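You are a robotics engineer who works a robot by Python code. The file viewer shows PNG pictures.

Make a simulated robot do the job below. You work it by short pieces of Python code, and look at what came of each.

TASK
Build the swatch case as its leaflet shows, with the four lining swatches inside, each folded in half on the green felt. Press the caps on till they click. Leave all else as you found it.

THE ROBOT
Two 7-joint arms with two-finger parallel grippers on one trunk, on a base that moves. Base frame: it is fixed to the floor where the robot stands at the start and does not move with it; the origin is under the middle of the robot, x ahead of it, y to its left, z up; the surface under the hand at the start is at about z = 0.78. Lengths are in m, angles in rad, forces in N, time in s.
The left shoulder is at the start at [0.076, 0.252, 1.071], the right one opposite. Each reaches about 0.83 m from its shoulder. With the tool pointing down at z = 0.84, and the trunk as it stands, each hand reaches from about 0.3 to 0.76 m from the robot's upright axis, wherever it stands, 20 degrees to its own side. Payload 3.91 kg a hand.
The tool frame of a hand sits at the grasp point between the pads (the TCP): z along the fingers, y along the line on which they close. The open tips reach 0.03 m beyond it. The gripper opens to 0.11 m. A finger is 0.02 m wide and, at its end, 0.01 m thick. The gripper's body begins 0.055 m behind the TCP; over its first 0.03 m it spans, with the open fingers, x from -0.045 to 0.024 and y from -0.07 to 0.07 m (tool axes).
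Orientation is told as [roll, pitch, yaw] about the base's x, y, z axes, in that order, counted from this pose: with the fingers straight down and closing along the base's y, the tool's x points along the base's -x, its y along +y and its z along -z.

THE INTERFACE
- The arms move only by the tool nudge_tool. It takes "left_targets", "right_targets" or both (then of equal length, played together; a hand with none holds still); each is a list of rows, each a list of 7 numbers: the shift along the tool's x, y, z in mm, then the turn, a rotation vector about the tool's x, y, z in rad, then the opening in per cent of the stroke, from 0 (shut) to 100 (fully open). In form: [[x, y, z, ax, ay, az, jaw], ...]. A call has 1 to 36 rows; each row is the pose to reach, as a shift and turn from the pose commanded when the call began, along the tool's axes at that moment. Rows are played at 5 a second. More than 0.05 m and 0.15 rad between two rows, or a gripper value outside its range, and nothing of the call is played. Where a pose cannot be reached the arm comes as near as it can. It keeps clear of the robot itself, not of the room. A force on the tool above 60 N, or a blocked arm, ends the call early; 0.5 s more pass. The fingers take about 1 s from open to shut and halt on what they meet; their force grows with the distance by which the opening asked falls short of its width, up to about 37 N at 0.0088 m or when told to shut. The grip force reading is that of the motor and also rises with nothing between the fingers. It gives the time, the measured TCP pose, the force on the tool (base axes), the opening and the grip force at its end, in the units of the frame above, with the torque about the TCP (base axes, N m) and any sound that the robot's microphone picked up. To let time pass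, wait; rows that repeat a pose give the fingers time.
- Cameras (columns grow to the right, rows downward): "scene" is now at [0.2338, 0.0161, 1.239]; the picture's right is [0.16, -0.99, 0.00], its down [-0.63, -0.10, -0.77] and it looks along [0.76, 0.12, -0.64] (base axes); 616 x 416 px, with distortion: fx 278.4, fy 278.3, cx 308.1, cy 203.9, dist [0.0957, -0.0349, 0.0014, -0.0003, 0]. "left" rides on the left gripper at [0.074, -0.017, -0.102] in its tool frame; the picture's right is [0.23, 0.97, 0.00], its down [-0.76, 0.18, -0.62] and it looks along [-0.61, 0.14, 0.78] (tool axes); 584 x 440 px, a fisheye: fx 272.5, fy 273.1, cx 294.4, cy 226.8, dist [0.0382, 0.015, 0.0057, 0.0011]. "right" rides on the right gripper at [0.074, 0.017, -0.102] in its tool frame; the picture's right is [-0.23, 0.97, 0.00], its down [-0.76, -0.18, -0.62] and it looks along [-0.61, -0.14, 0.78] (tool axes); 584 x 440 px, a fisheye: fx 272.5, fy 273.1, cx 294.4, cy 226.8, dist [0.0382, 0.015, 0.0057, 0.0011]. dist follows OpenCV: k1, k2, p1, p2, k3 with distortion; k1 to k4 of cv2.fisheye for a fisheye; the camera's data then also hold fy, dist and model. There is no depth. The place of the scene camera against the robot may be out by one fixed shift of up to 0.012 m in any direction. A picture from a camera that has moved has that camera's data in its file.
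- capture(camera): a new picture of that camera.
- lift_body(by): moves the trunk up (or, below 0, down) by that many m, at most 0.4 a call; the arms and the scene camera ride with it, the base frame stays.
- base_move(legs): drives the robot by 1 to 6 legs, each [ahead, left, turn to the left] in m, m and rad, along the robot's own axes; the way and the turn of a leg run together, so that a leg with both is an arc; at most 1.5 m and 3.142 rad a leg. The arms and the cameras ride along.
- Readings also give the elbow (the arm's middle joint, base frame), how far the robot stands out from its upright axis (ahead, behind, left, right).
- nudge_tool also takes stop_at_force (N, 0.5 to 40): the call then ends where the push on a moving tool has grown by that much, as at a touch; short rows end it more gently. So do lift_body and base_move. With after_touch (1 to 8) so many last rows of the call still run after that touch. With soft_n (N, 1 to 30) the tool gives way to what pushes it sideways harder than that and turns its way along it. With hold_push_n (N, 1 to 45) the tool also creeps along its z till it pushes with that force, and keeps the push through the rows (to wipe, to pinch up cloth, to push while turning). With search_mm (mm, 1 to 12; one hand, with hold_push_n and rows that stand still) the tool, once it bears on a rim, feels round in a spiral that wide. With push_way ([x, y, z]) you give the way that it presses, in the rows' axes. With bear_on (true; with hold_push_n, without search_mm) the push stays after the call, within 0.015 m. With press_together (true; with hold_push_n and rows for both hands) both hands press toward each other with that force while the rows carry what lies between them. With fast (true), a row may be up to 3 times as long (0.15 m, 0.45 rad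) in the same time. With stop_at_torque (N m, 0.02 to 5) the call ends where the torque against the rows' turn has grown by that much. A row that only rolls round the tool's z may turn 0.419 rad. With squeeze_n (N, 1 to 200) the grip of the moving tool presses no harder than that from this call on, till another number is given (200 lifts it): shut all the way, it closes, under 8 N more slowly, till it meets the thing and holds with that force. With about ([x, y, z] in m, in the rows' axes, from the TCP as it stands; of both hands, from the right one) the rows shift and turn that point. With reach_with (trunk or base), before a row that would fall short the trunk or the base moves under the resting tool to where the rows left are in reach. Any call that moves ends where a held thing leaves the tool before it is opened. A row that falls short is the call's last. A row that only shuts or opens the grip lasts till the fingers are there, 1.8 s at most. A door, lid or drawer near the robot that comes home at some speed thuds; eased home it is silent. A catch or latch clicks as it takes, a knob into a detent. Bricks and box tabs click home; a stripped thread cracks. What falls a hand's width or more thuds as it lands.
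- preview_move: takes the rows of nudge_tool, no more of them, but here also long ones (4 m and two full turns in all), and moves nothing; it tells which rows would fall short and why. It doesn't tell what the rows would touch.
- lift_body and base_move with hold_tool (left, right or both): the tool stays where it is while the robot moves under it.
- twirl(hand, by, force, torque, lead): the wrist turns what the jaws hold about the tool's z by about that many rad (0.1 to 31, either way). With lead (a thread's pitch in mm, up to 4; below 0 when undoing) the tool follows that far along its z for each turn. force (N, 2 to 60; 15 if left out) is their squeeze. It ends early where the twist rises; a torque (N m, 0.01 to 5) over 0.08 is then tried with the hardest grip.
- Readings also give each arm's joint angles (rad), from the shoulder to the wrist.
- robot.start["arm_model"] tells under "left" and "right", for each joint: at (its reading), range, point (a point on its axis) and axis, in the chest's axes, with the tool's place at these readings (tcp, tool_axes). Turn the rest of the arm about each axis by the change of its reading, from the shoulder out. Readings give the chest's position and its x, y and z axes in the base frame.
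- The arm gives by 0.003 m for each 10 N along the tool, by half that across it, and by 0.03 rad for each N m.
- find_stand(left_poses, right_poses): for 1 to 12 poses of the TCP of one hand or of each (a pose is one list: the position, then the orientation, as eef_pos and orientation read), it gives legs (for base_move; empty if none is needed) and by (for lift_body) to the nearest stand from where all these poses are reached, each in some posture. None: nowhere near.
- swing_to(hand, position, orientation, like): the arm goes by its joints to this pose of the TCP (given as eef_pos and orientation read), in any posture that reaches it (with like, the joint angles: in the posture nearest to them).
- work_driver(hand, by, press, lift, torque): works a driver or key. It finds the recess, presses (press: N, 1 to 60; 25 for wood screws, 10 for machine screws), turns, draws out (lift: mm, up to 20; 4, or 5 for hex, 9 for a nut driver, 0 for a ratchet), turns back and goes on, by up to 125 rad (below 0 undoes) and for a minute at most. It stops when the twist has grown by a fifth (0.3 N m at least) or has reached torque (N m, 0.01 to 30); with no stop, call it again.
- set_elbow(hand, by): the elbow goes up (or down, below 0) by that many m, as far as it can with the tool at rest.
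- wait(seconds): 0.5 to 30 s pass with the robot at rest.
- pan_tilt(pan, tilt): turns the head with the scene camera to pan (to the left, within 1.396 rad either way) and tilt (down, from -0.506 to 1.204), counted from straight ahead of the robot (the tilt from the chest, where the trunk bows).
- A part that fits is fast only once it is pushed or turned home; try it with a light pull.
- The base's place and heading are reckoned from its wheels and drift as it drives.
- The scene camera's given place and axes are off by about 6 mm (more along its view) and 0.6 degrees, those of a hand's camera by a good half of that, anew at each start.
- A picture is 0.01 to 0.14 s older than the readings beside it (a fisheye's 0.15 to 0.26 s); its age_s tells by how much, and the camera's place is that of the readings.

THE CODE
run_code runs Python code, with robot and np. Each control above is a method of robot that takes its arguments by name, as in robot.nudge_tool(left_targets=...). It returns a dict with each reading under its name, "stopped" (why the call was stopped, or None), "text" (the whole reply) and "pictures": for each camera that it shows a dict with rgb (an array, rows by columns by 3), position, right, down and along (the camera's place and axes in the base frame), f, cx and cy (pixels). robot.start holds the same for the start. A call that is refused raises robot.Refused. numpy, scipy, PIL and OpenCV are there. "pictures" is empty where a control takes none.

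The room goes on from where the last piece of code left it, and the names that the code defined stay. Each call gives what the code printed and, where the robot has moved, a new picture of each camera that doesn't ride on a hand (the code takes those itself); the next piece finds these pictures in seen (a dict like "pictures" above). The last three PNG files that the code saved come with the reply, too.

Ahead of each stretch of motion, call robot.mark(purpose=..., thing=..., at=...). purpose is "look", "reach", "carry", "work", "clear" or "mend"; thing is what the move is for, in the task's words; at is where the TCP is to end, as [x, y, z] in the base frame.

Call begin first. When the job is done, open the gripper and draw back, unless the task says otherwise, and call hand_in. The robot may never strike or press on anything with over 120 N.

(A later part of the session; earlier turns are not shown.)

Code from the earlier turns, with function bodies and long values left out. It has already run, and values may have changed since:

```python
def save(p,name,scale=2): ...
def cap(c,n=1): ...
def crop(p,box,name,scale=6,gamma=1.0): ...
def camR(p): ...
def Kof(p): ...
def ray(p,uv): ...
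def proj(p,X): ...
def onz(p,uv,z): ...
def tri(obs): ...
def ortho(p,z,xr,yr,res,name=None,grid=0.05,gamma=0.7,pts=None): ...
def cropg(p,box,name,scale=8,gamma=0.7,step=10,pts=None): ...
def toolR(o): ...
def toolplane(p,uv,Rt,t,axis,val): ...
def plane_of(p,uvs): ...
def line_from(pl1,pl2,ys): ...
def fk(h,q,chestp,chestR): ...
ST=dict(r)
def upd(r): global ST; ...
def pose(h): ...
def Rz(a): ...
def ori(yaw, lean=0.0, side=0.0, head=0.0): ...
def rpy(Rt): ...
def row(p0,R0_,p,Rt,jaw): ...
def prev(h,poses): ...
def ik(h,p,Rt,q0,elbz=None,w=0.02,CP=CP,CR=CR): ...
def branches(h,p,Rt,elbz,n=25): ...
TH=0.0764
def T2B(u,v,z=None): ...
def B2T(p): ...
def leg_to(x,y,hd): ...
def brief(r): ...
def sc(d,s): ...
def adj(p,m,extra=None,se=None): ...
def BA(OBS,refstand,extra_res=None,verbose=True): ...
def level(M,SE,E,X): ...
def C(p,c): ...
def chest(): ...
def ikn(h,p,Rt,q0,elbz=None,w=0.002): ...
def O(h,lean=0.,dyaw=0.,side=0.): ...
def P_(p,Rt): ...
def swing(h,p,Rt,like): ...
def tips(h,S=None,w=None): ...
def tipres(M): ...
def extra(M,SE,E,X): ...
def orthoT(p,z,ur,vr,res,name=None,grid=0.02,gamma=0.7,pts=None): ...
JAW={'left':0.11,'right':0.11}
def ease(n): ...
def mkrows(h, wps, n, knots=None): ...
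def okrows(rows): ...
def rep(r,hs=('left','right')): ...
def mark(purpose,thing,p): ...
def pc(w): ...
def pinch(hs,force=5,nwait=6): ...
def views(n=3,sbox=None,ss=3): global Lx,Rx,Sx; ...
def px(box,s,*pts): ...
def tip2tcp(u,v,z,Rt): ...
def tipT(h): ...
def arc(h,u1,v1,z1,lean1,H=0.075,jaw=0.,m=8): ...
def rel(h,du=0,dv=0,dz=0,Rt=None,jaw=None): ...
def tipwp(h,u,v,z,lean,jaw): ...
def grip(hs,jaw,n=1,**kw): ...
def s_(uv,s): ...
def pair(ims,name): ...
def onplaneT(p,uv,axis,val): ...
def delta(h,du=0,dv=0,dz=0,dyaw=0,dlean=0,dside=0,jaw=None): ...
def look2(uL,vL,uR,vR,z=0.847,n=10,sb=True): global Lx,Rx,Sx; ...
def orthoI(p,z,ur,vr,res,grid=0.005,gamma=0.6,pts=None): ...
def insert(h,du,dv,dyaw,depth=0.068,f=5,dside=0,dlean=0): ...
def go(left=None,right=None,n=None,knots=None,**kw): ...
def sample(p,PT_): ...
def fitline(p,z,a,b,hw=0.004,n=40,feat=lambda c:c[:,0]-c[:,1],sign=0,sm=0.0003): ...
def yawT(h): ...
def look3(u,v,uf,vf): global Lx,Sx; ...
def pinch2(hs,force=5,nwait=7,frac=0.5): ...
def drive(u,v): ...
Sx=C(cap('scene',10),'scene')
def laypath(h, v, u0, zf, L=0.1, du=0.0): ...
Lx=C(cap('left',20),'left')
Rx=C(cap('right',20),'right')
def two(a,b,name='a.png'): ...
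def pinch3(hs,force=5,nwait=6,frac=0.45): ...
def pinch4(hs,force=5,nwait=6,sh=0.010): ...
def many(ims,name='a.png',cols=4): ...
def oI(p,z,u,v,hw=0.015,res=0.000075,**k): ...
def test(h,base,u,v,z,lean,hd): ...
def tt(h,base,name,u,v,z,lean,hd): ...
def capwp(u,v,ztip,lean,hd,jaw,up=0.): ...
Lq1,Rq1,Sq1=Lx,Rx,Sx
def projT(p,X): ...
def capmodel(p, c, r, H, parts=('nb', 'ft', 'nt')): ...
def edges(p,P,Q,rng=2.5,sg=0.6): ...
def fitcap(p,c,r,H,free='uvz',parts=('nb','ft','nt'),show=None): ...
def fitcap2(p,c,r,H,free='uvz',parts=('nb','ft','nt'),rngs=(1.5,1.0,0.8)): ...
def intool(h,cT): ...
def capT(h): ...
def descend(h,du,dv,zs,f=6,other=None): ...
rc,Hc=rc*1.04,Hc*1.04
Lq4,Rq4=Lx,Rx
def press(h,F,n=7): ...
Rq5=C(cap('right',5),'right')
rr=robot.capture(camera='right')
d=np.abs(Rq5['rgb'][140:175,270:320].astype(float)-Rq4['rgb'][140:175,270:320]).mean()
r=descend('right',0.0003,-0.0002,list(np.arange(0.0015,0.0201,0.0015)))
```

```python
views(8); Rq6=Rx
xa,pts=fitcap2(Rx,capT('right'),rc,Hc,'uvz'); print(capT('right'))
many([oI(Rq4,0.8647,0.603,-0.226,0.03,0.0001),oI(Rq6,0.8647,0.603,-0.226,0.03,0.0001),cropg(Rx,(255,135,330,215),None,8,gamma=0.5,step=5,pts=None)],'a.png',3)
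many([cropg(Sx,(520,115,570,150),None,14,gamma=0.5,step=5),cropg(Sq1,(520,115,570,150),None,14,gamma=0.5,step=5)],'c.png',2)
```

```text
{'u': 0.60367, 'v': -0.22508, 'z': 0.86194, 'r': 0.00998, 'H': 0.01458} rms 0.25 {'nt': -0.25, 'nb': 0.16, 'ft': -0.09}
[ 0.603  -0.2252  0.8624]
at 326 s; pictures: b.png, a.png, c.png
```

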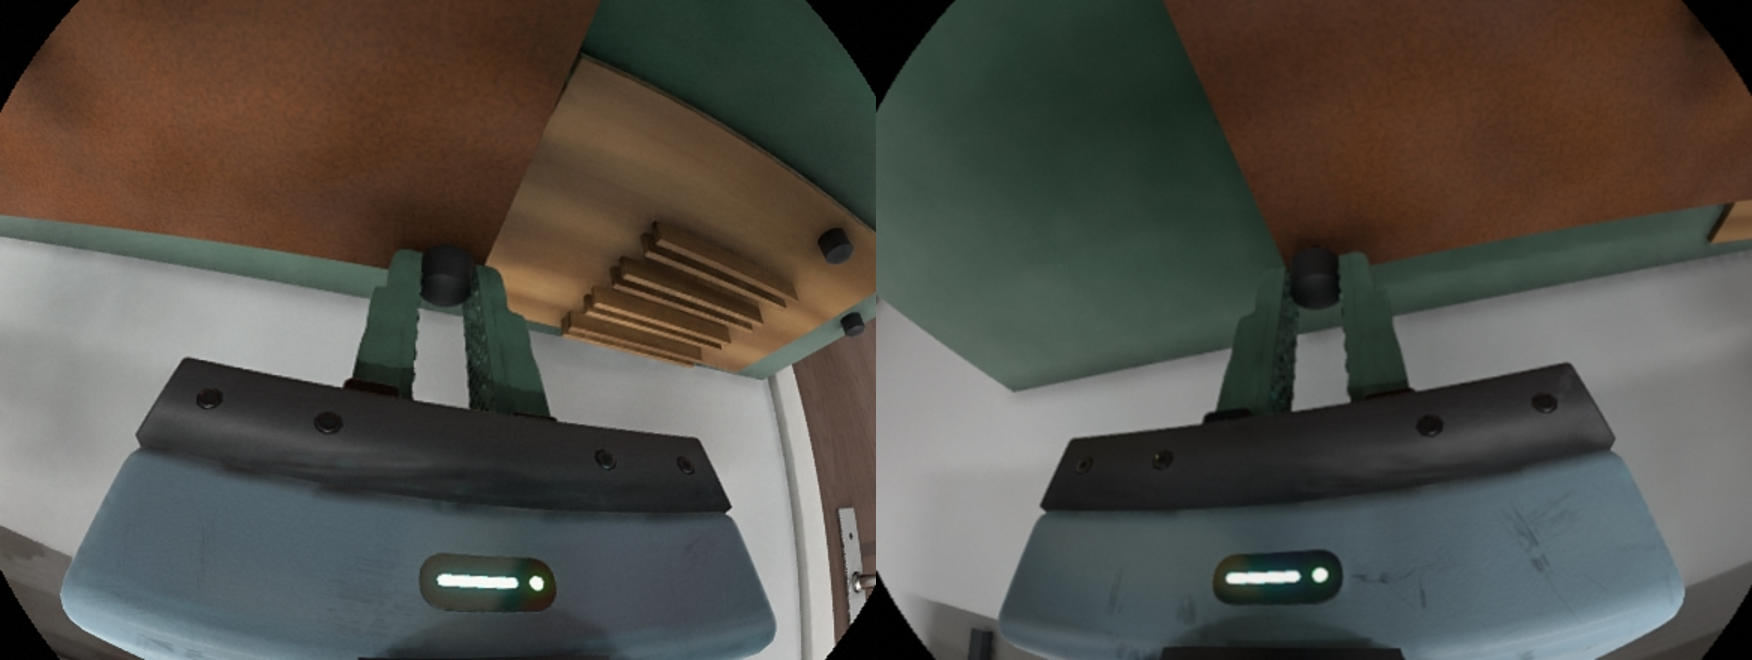

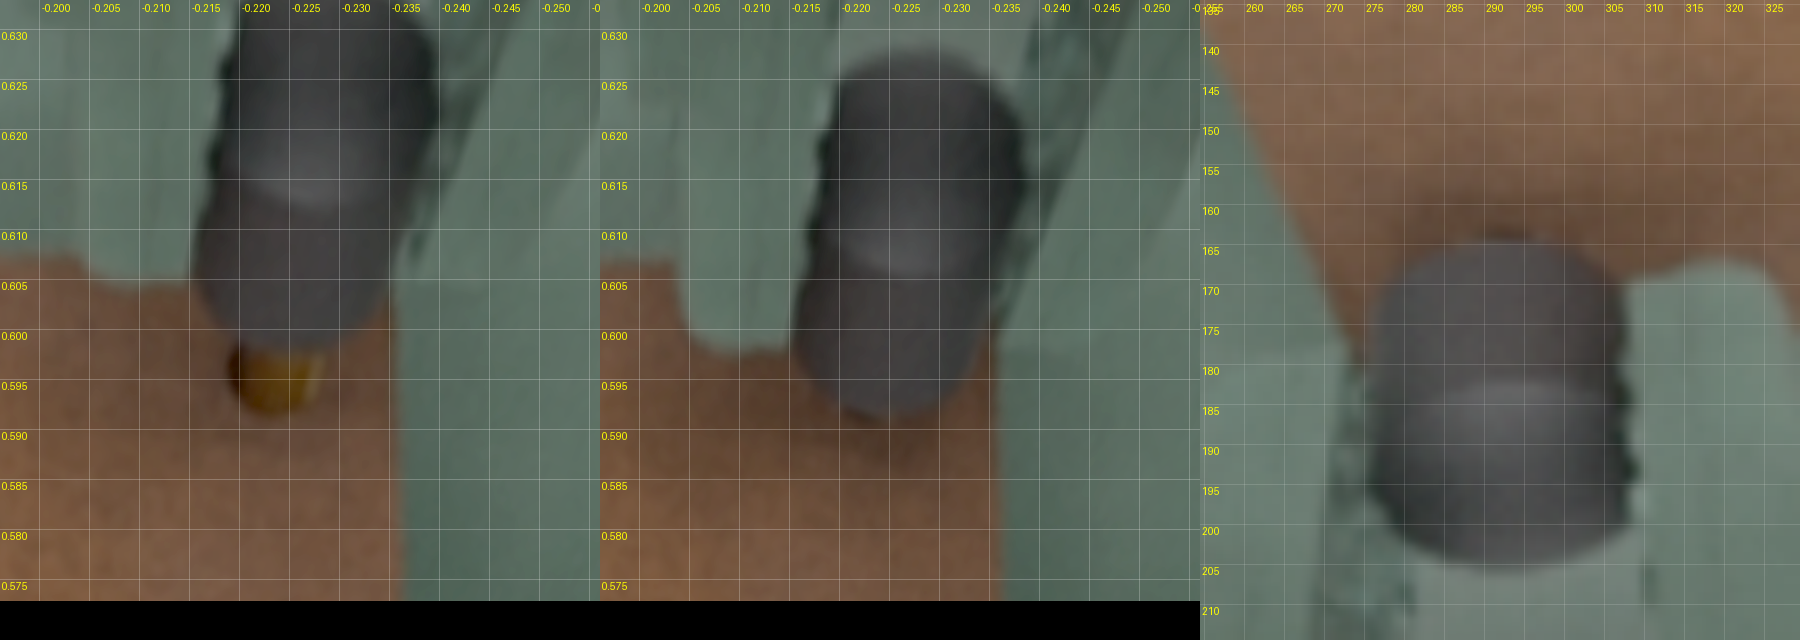

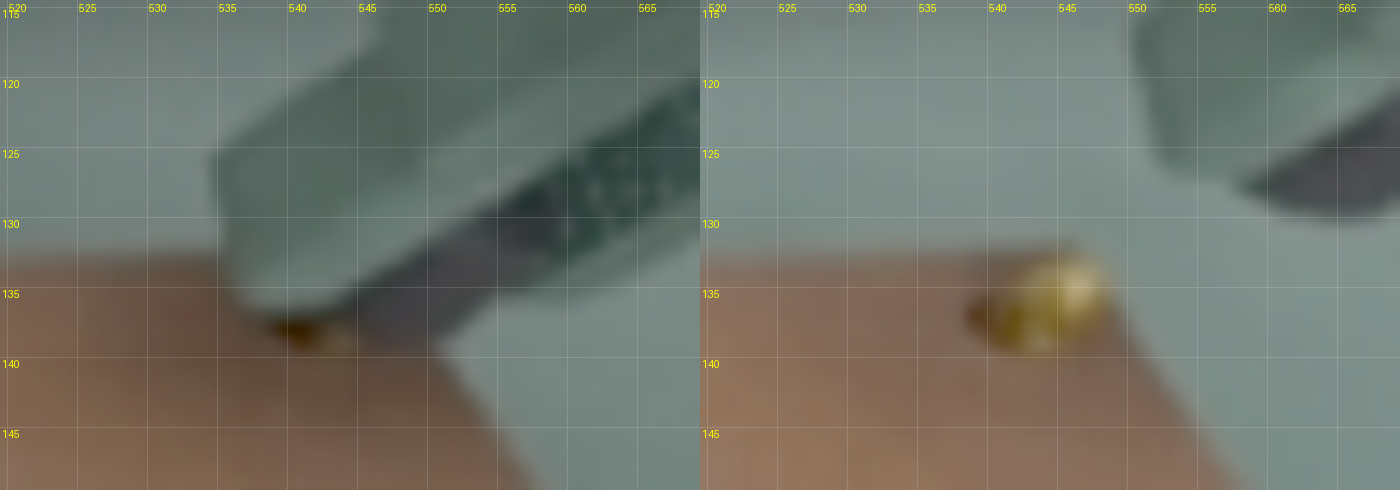

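```python
def seat(h,F=25,mm=3,n=6):
    p,R_=pose(h); way=R_.T@np.array([0,0,-1.])
    r=upd(robot.nudge_tool(**{h+'_targets':[[0,0,0,0,0,0,pc(JAW[h])]]*n},hold_push_n=F,search_mm=mm,push_way=[float(x) for x in way])); rep(r); return r
r=seat('right')
print(capT('right'))
views(3)
many([cropg(Rx,(255,135,330,215),None,8,gamma=0.5,step=5),cropg(Sx,(520,115,570,150),None,14,gamma=0.5,step=5)],'c.png',2)
```

```text
left T [0.5898 0.0762 0.8921] o [-0.01, -0.414, 0.073] F [-0.5  1.9  1.2] M [-0.04  0.06  0.02] w 0.0187 g 37.2 q [ 2.05 -0.04 -1.52  1.33  1.09 -1.51  1.36]
right T [ 0.5974 -0.2252  0.8928] o [0.007, -0.288, 0.059] F [-1.2  1.9  1.7] M [-0.09  0.17 -0.01] w 0.0187 g 36.9 q [ 1.88  1.07 -1.25  1.67 -1.83  1.44 -2.55]
left_mean force: [-1.19, 1.97, 1.49]
right_mean force: [1.11, -0.44, 8.49]
right joints allow a turn about the tool's z of: [5.585, -0.349]
the right tool went since the first touch: [0.0018, -0.0006, -0.0011]
heard: snap
stops so far: 1
stopped in row 6 (right hand): it sank and bears again, or is held from two sides; the commanded pose is now the measured one
clock 333.3 stopped stopped in row 6 (right hand): it sank and bears again, or is held from two sides; the commanded pose is now the measured one
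[ 0.6057 -0.2262  0.8537]
at 333 s; pictures: scene, a.png, b.png, c.png
```

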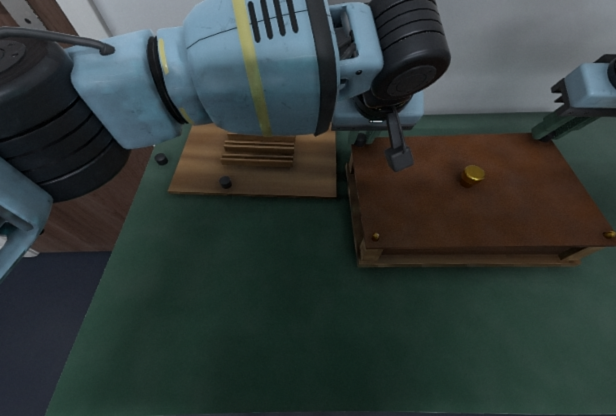

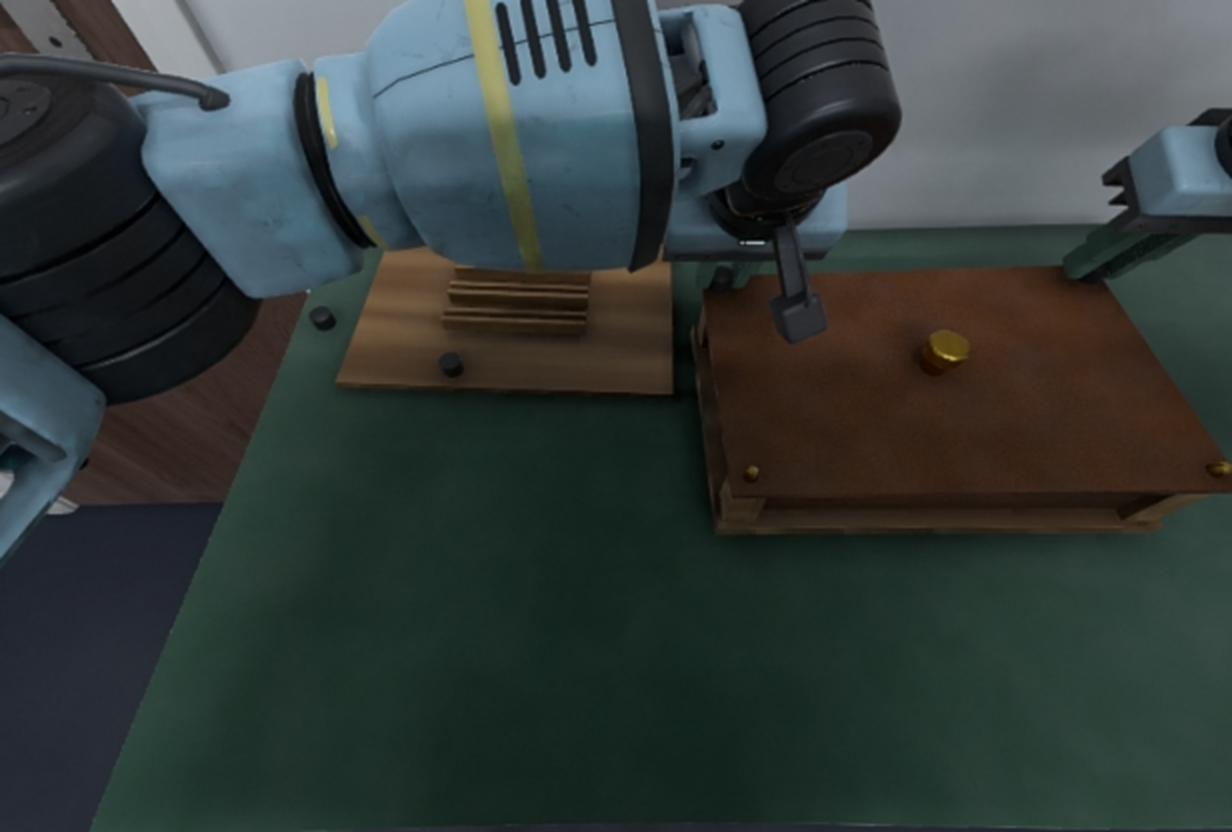

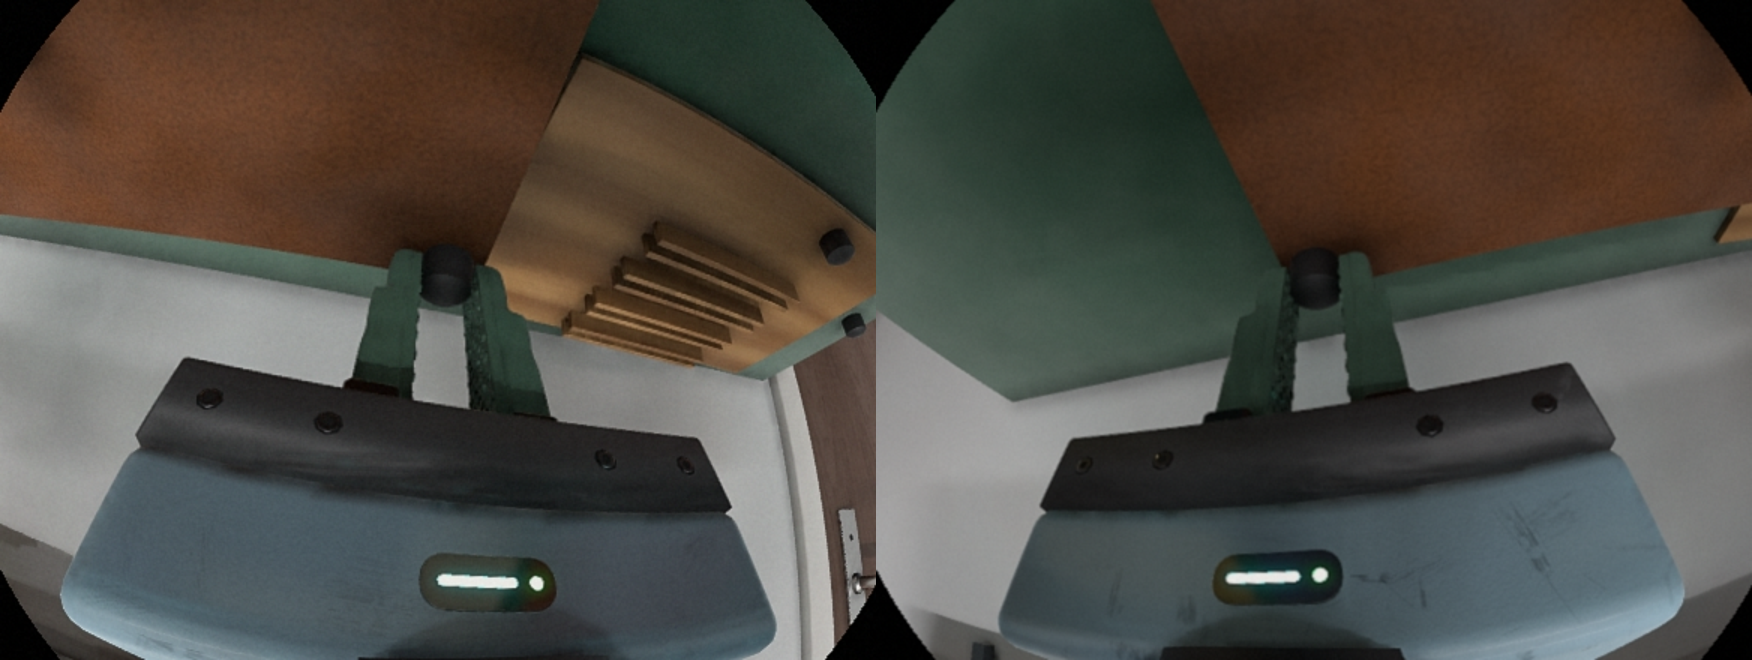

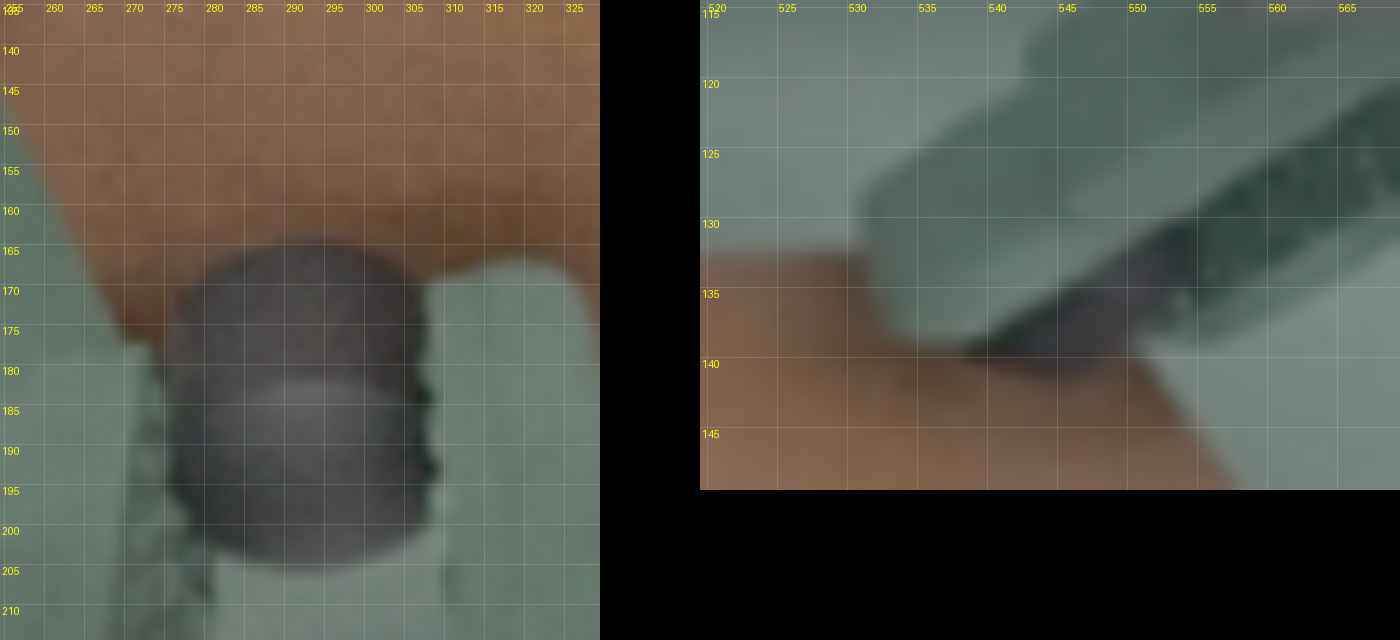

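```python
def pulltest(hs,dz=0.0025):
    args={}; base={}
    for h in hs:
        p,R_=pose(h); base[h]=(p.copy(),R_.copy())
        args[h+'_targets']=[[float(x) for x in row(p,R_,p+np.array([0,0,z]),R_,JAW[h])] for z in (dz*0.5,dz,dz,dz,dz)]
    r=upd(robot.nudge_tool(**args)); rep(r,hs); return base
Sb=Sx; Lb,Rb=Lx,Rx
mark('work','caps',pose('left')[0]+np.array([0,0,0.0025]))
basep=pulltest(['left','right'])
print(capT('left'),capT('right'))
views(3)
many([cropg(Lb,(260,135,340,215),None,6,gamma=0.5,step=5),cropg(Lx,(260,135,340,215),None,6,gamma=0.5,step=5),cropg(Rb,(255,135,335,215),None,6,gamma=0.5,step=5),cropg(Rx,(255,135,335,215),None,6,gamma=0.5,step=5)],'c.png',2)
```

```text
left T [0.5905 0.0759 0.8919] o [-0.012, -0.414, 0.073] F [-1.   2.3 -2.4] M [-0.07  0.04  0.02] w 0.0187 g 36.7 q [ 2.05 -0.04 -1.52  1.32  1.09 -1.51  1.36]
right T [ 0.5974 -0.2255  0.8928] o [0.009, -0.286, 0.057] F [-1.8  2.2 -1.1] M [-0.09  0.15 -0.02] w 0.0187 g 37.3 q [ 1.88  1.07 -1.25  1.67 -1.83  1.44 -2.55]
left_mean force: [-1.27, 2.33, -2.08]
right_mean force: [-1.99, 2.05, -1.19]
left joints allow a turn about the tool's z of: [4.363, -2.094]
right joints allow a turn about the tool's z of: [5.585, -0.349]
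stops so far: 1
clock 334.4 stopped None
[0.6044 0.0763 0.8541] [ 0.6057 -0.2264  0.8536]
at 334 s; pictures: scene, a.png, b.png, c.png
```

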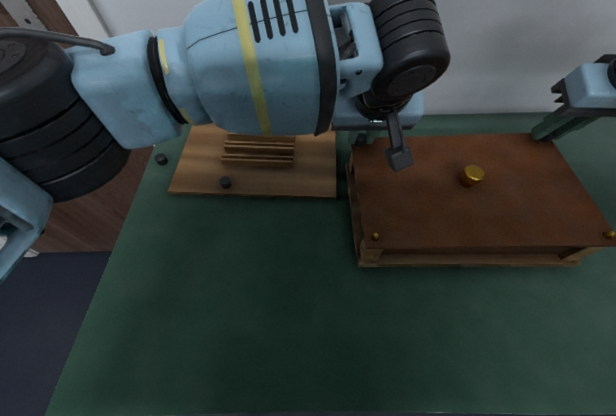

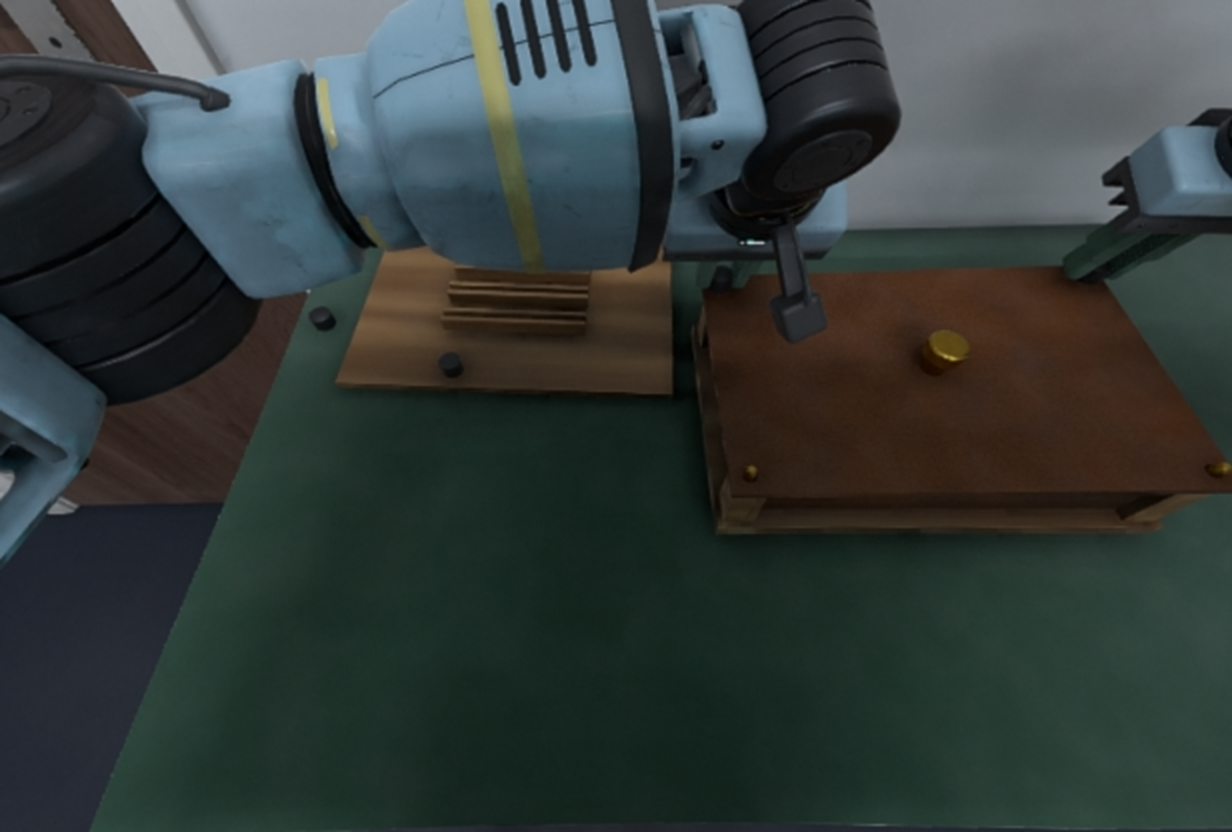

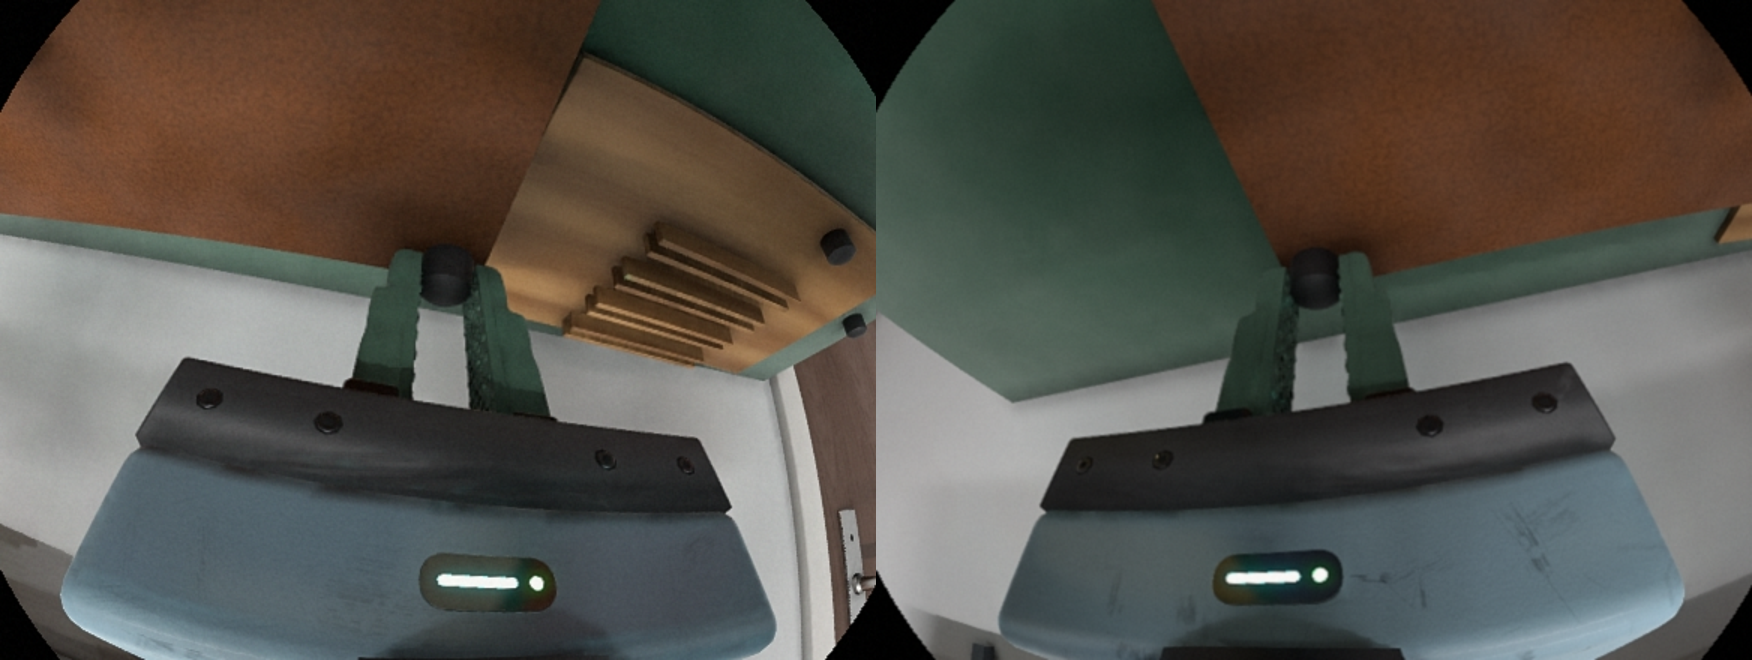

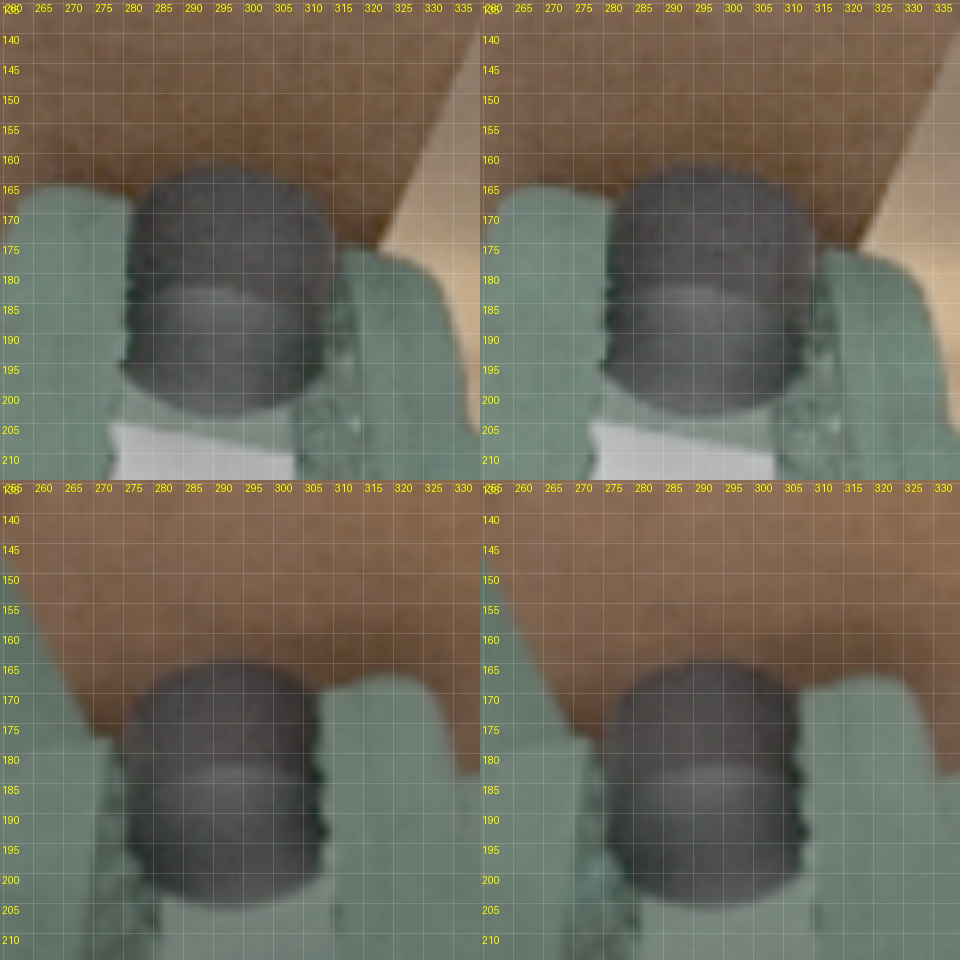

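```python
pulltest(['left','right'],0.003)
print(capT('left'),capT('right'))
views(3)
many([cropg(Lb,(260,135,340,215),None,6,gamma=0.5,step=5),cropg(Lx,(260,135,340,215),None,6,gamma=0.5,step=5),cropg(Rb,(255,135,335,215),None,6,gamma=0.5,step=5),cropg(Rx,(255,135,335,215),None,6,gamma=0.5,step=5)],'c.png',2)
```

```text
left T [0.5914 0.0755 0.8941] o [-0.012, -0.417, 0.073] F [-0.2 -0.7 -6.4] M [-0.06 -0.09  0.  ] w 0.0187 g 36.7 q [ 2.06 -0.04 -1.52  1.33  1.09 -1.51  1.36]
right T [ 0.5979 -0.226   0.8945] o [0.007, -0.286, 0.057] F [-1.9  0.8 -3. ] M [-0.05  0.08  0.  ] w 0.0187 g 36.8 q [ 1.88  1.07 -1.25  1.67 -1.83  1.45 -2.55]
left_mean force: [0.05, -0.49, -6.19]
right_mean force: [-2.05, 0.61, -2.99]
left joints allow a turn about the tool's z of: [4.363, -2.094]
right joints allow a turn about the tool's z of: [5.585, -0.349]
stops so far: 1
clock 335.5 stopped None
[0.6054 0.0759 0.8564] [ 0.6062 -0.2271  0.8553]
at 336 s; pictures: scene, a.png, b.png, c.png
```

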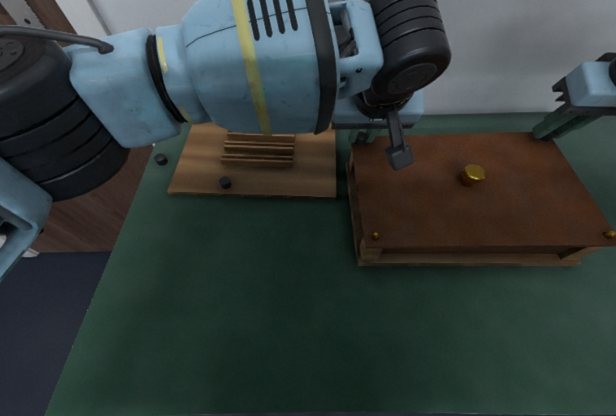

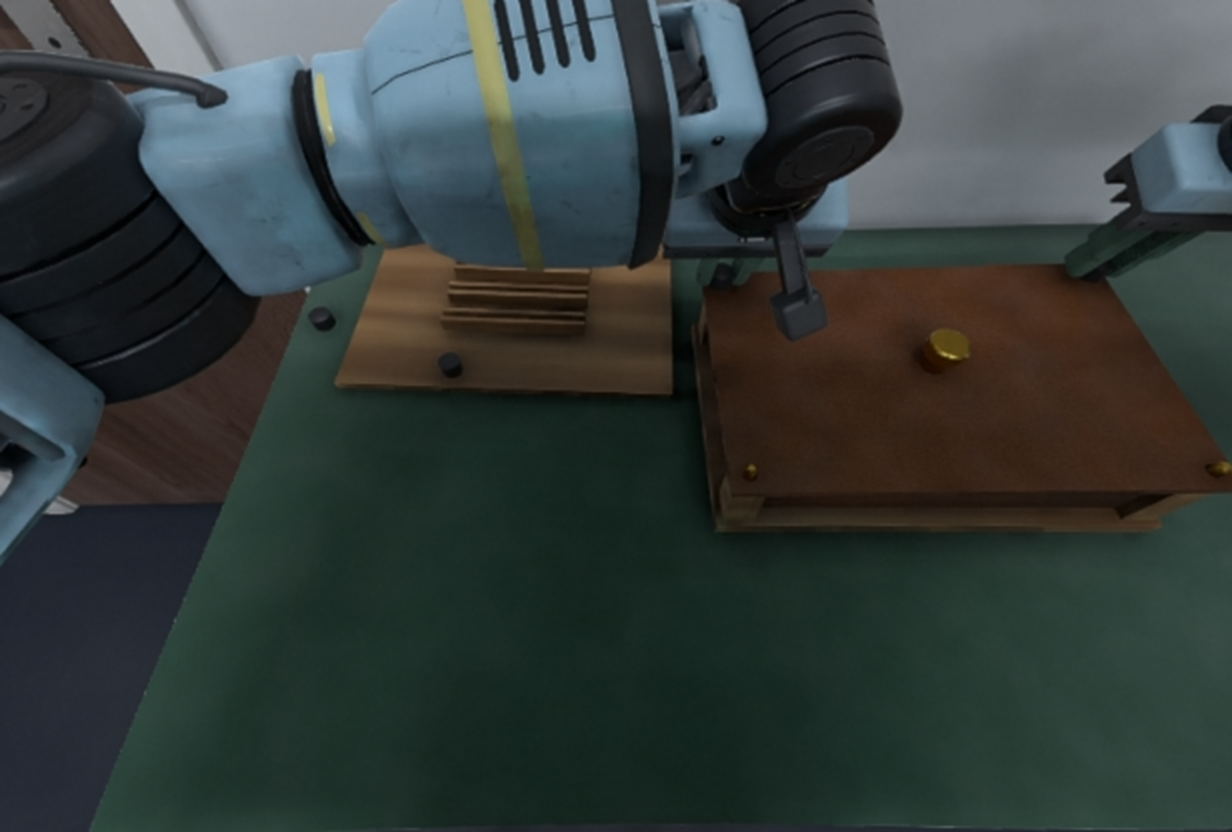

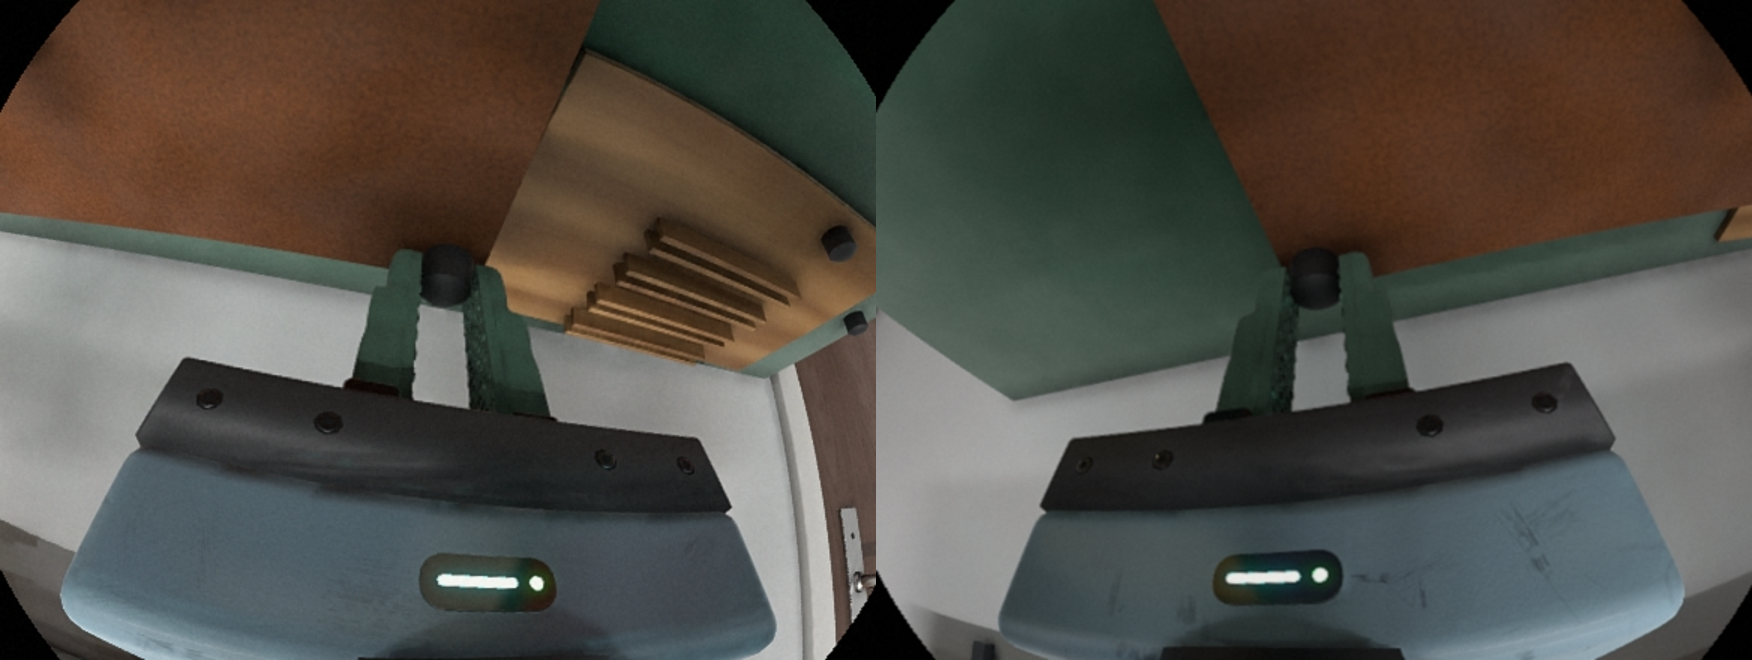

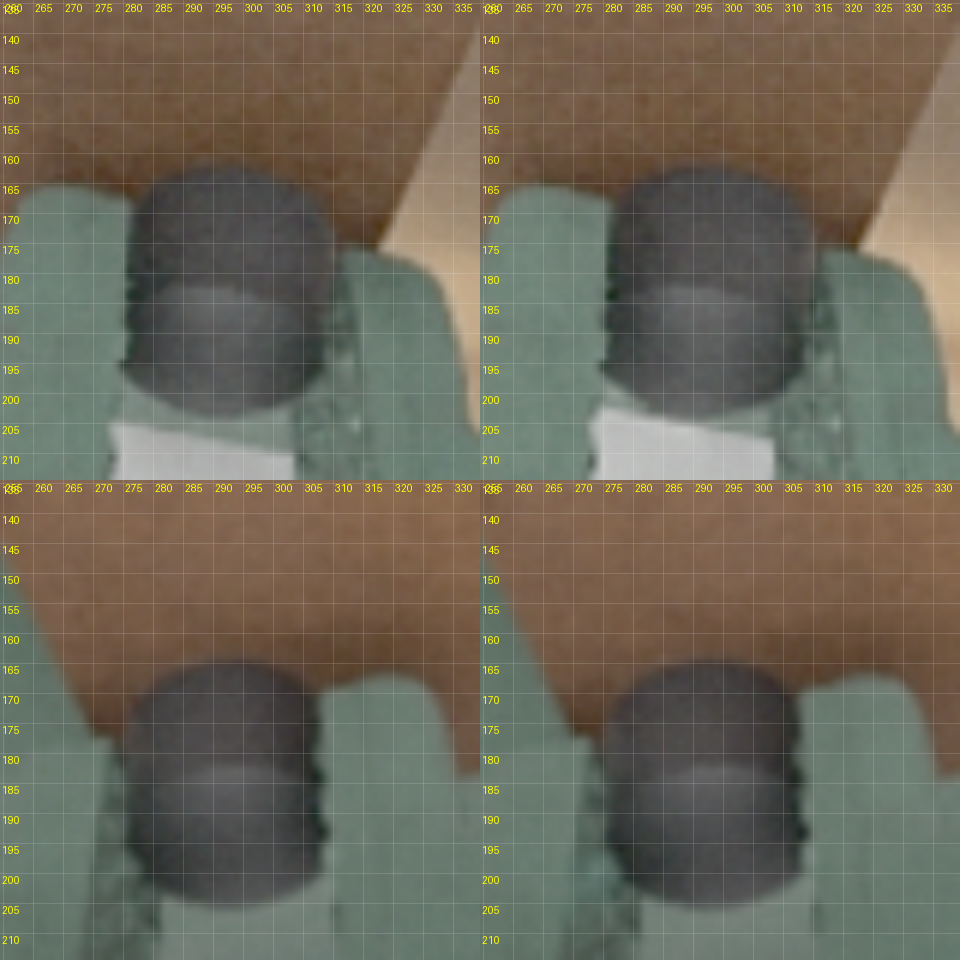

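```python
args={}
for h in ('left','right'):
    p,R_=pose(h)
    args[h+'_targets']=[[float(x) for x in row(p,R_,p+np.array([0,0,z]),R_,j)] for z,j in ((-0.002,0.),(-0.004,0.),(-0.004,0.),(-0.004,0.034))]
mark('clear','caps',pose('left')[0]+np.array([0,0,0.03]))
r=upd(robot.nudge_tool(**args)); JAW['left']=JAW['right']=0.034; rep(r)
views(5)
many([oI(Sx,0.787,0.62,0.453,0.025,0.000125),oI(Sx,0.792,0.57,0.316,0.025,0.000125),oI(Lx,0.787,0.62,0.453,0.025,0.000125),oI(Lx,0.792,0.57,0.316,0.025,0.000125)],'c.png',4)
```

```text
left T [0.5911 0.0752 0.8921] o [-0.012, -0.415, 0.073] F [-0.1 -0.1 -0.1] M [ 0.04 -0.03 -0.02] w 0.0337 g 0.0 q [ 2.05 -0.04 -1.52  1.32  1.09 -1.51  1.36]
right T [ 0.5988 -0.2261  0.8926] o [0.014, -0.286, 0.056] F [0.8 0.2 0.3] M [-0.02  0.11  0.01] w 0.0338 g 0.3 q [ 1.88  1.06 -1.25  1.66 -1.82  1.44 -2.56]
left_mean force: [0.74, -0.21, -1.05]
right_mean force: [0.58, 0.62, 0.35]
left joints allow a turn about the tool's z of: [4.363, -2.094]
right joints allow a turn about the tool's z of: [5.585, -0.349]
stops so far: 1
clock 336.6 stopped None
at 337 s; pictures: scene, a.png, b.png, c.png
```

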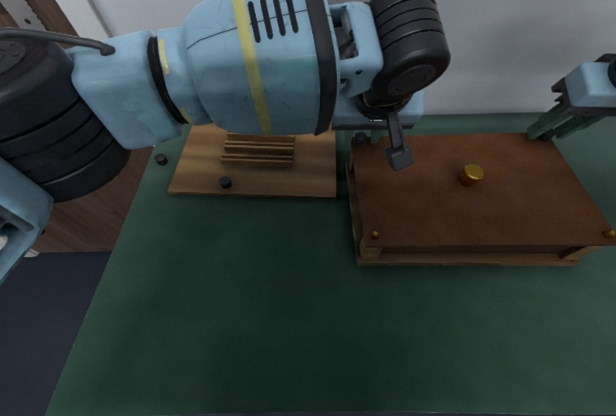

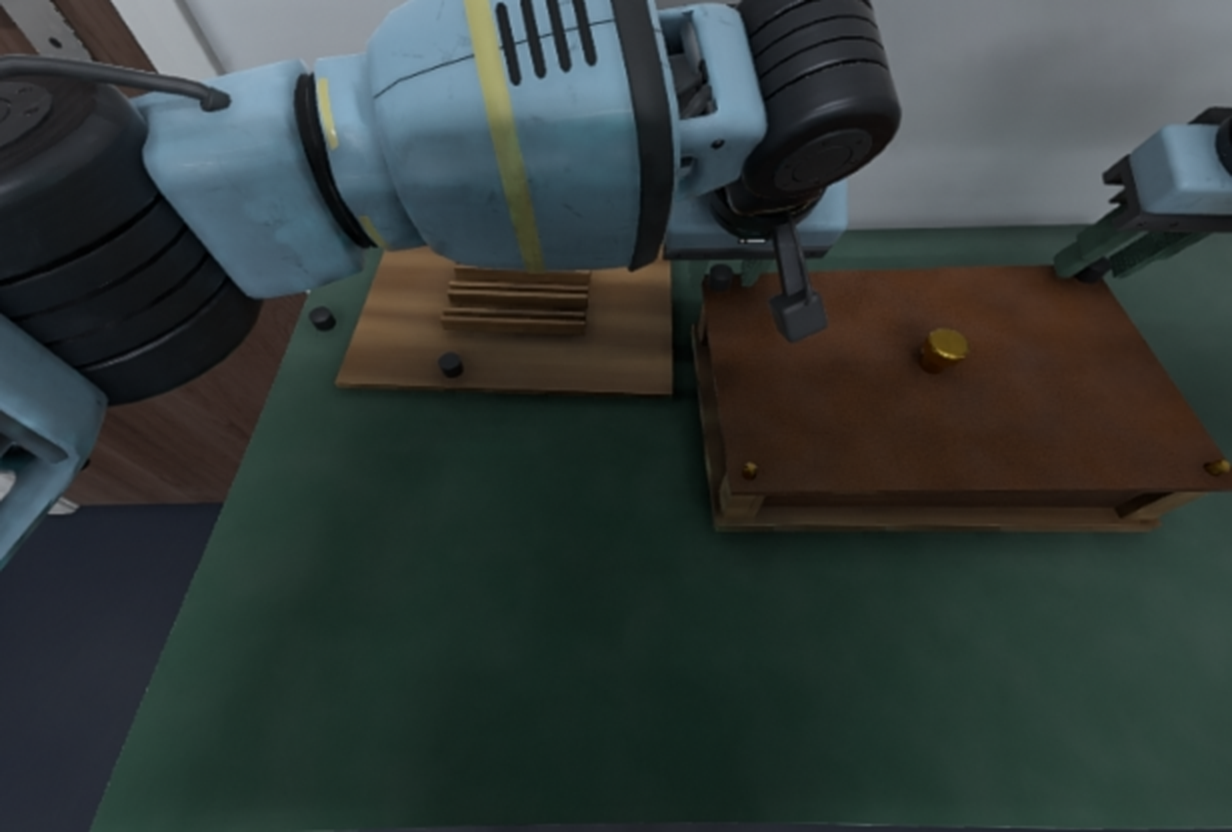

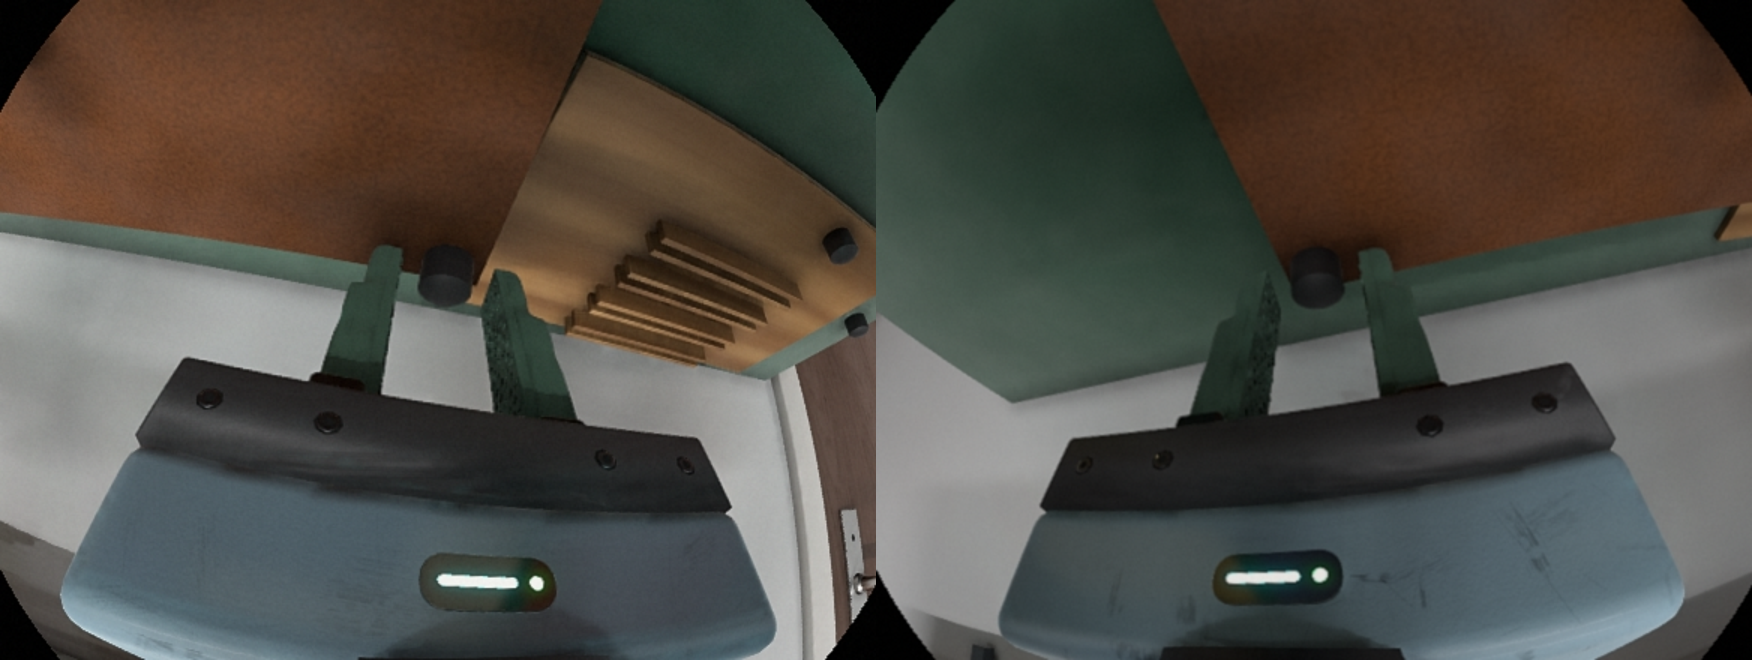

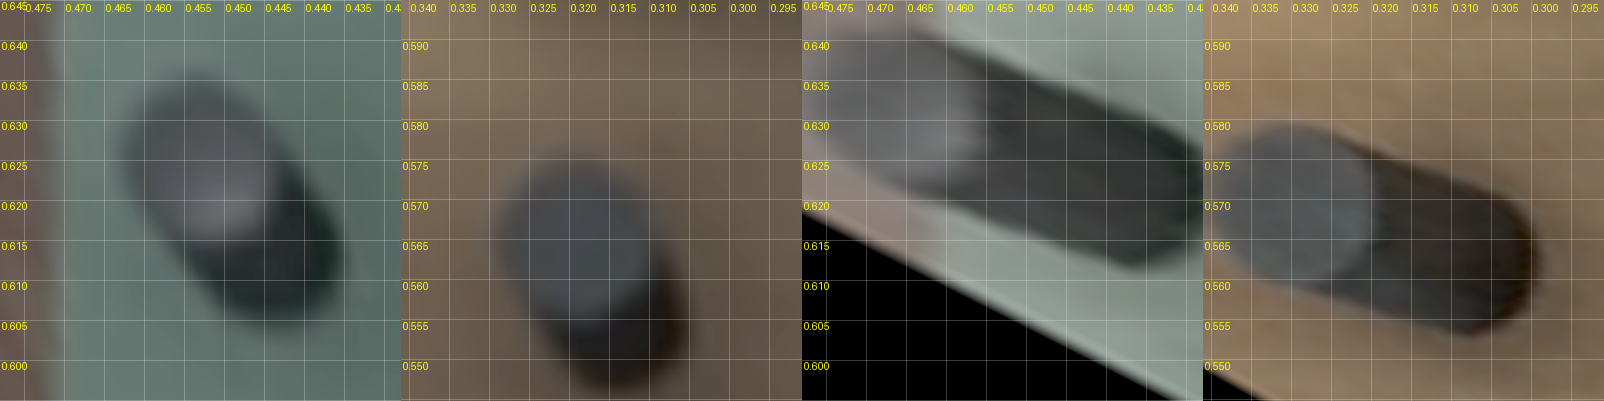

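```python
B=(0.625,0.454); D=(0.566,0.319)
LB,HDL=0.12,0.0; LD,HDR=0.3,0.4
pl,Rl=pose('left'); pr,Rr=pose('right'); tl=B2T(pl); tr=B2T(pr)
wl=[(T2B(tl[0]-0.004,tl[1]+0.002,0.925),Rl,0.034),(T2B(0.595,0.24,0.925),ori(0,0.28,0,TH),0.033),(T2B(0.615,0.42,0.89),ori(0,0.16,0,TH),0.032),capwp(*B,0.780,LB,HDL,0.031,0.028)]
wr=[(T2B(tr[0]-0.004,tr[1]+0.002,0.927),Rr,0.034),(T2B(0.575,0.0,0.935),ori(0,0.3,0,TH+0.15),0.033),(T2B(0.556,0.245,0.90),ori(0,0.3,0,TH+0.35),0.032),capwp(*D,0.7885,LD,HDR,0.031,0.026)]
args={}
for h,ws in (('left',wl+[capwp(*B,0.778,LB,HDL,0.031)]),('right',wr+[capwp(*D,0.785,LD,HDR,0.031)])):
    p0,R0_=pose(h); args[h+'_targets']=[[float(x) for x in row(p0,R0_,*w_)] for w_ in ws]
pv=robot.preview_move(**args)['text']; print(pv)
if 'every row' in pv:
    mark('reach','caps',capwp(*B,0.780,LB,HDL,0.031)[0])
    r=go(left=wl,right=wr,n=20,knots=[0,0.14,0.44,0.76,1])
    if r is not None:
        views(6)
        many([oI(Lx,0.787,*B,0.025,0.0001,gamma=0.5),oI(Rx,0.793,*D,0.025,0.0001,gamma=0.5)],'c.png',2)
```

```text
every row is in reach
left T [0.6217 0.4549 0.8383] o [0.0, -0.118, 0.079] F [-0.  -0.2 -0.1] M [0.04 0.01 0.01] w 0.0308 g 0.0 q [ 1.92  0.78 -1.42  1.48  1.35 -1.48  0.7 ]
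right T [0.5587 0.3161 0.8415] o [-0.002, -0.297, 0.471] F [ 1.   0.1 -0.1] M [-0.01  0.11  0.03] w 0.0308 g 0.1 q [ 1.93 -0.19 -1.49  1.15 -2.03  1.43 -2.2 ]
left joints allow a turn about the tool's z of: [3.665, -2.269]
right joints allow a turn about the tool's z of: [3.665, -0.873]
stops so far: 1
clock 342.6 stopped None
at 343 s; pictures: scene, a.png, b.png, c.png
```

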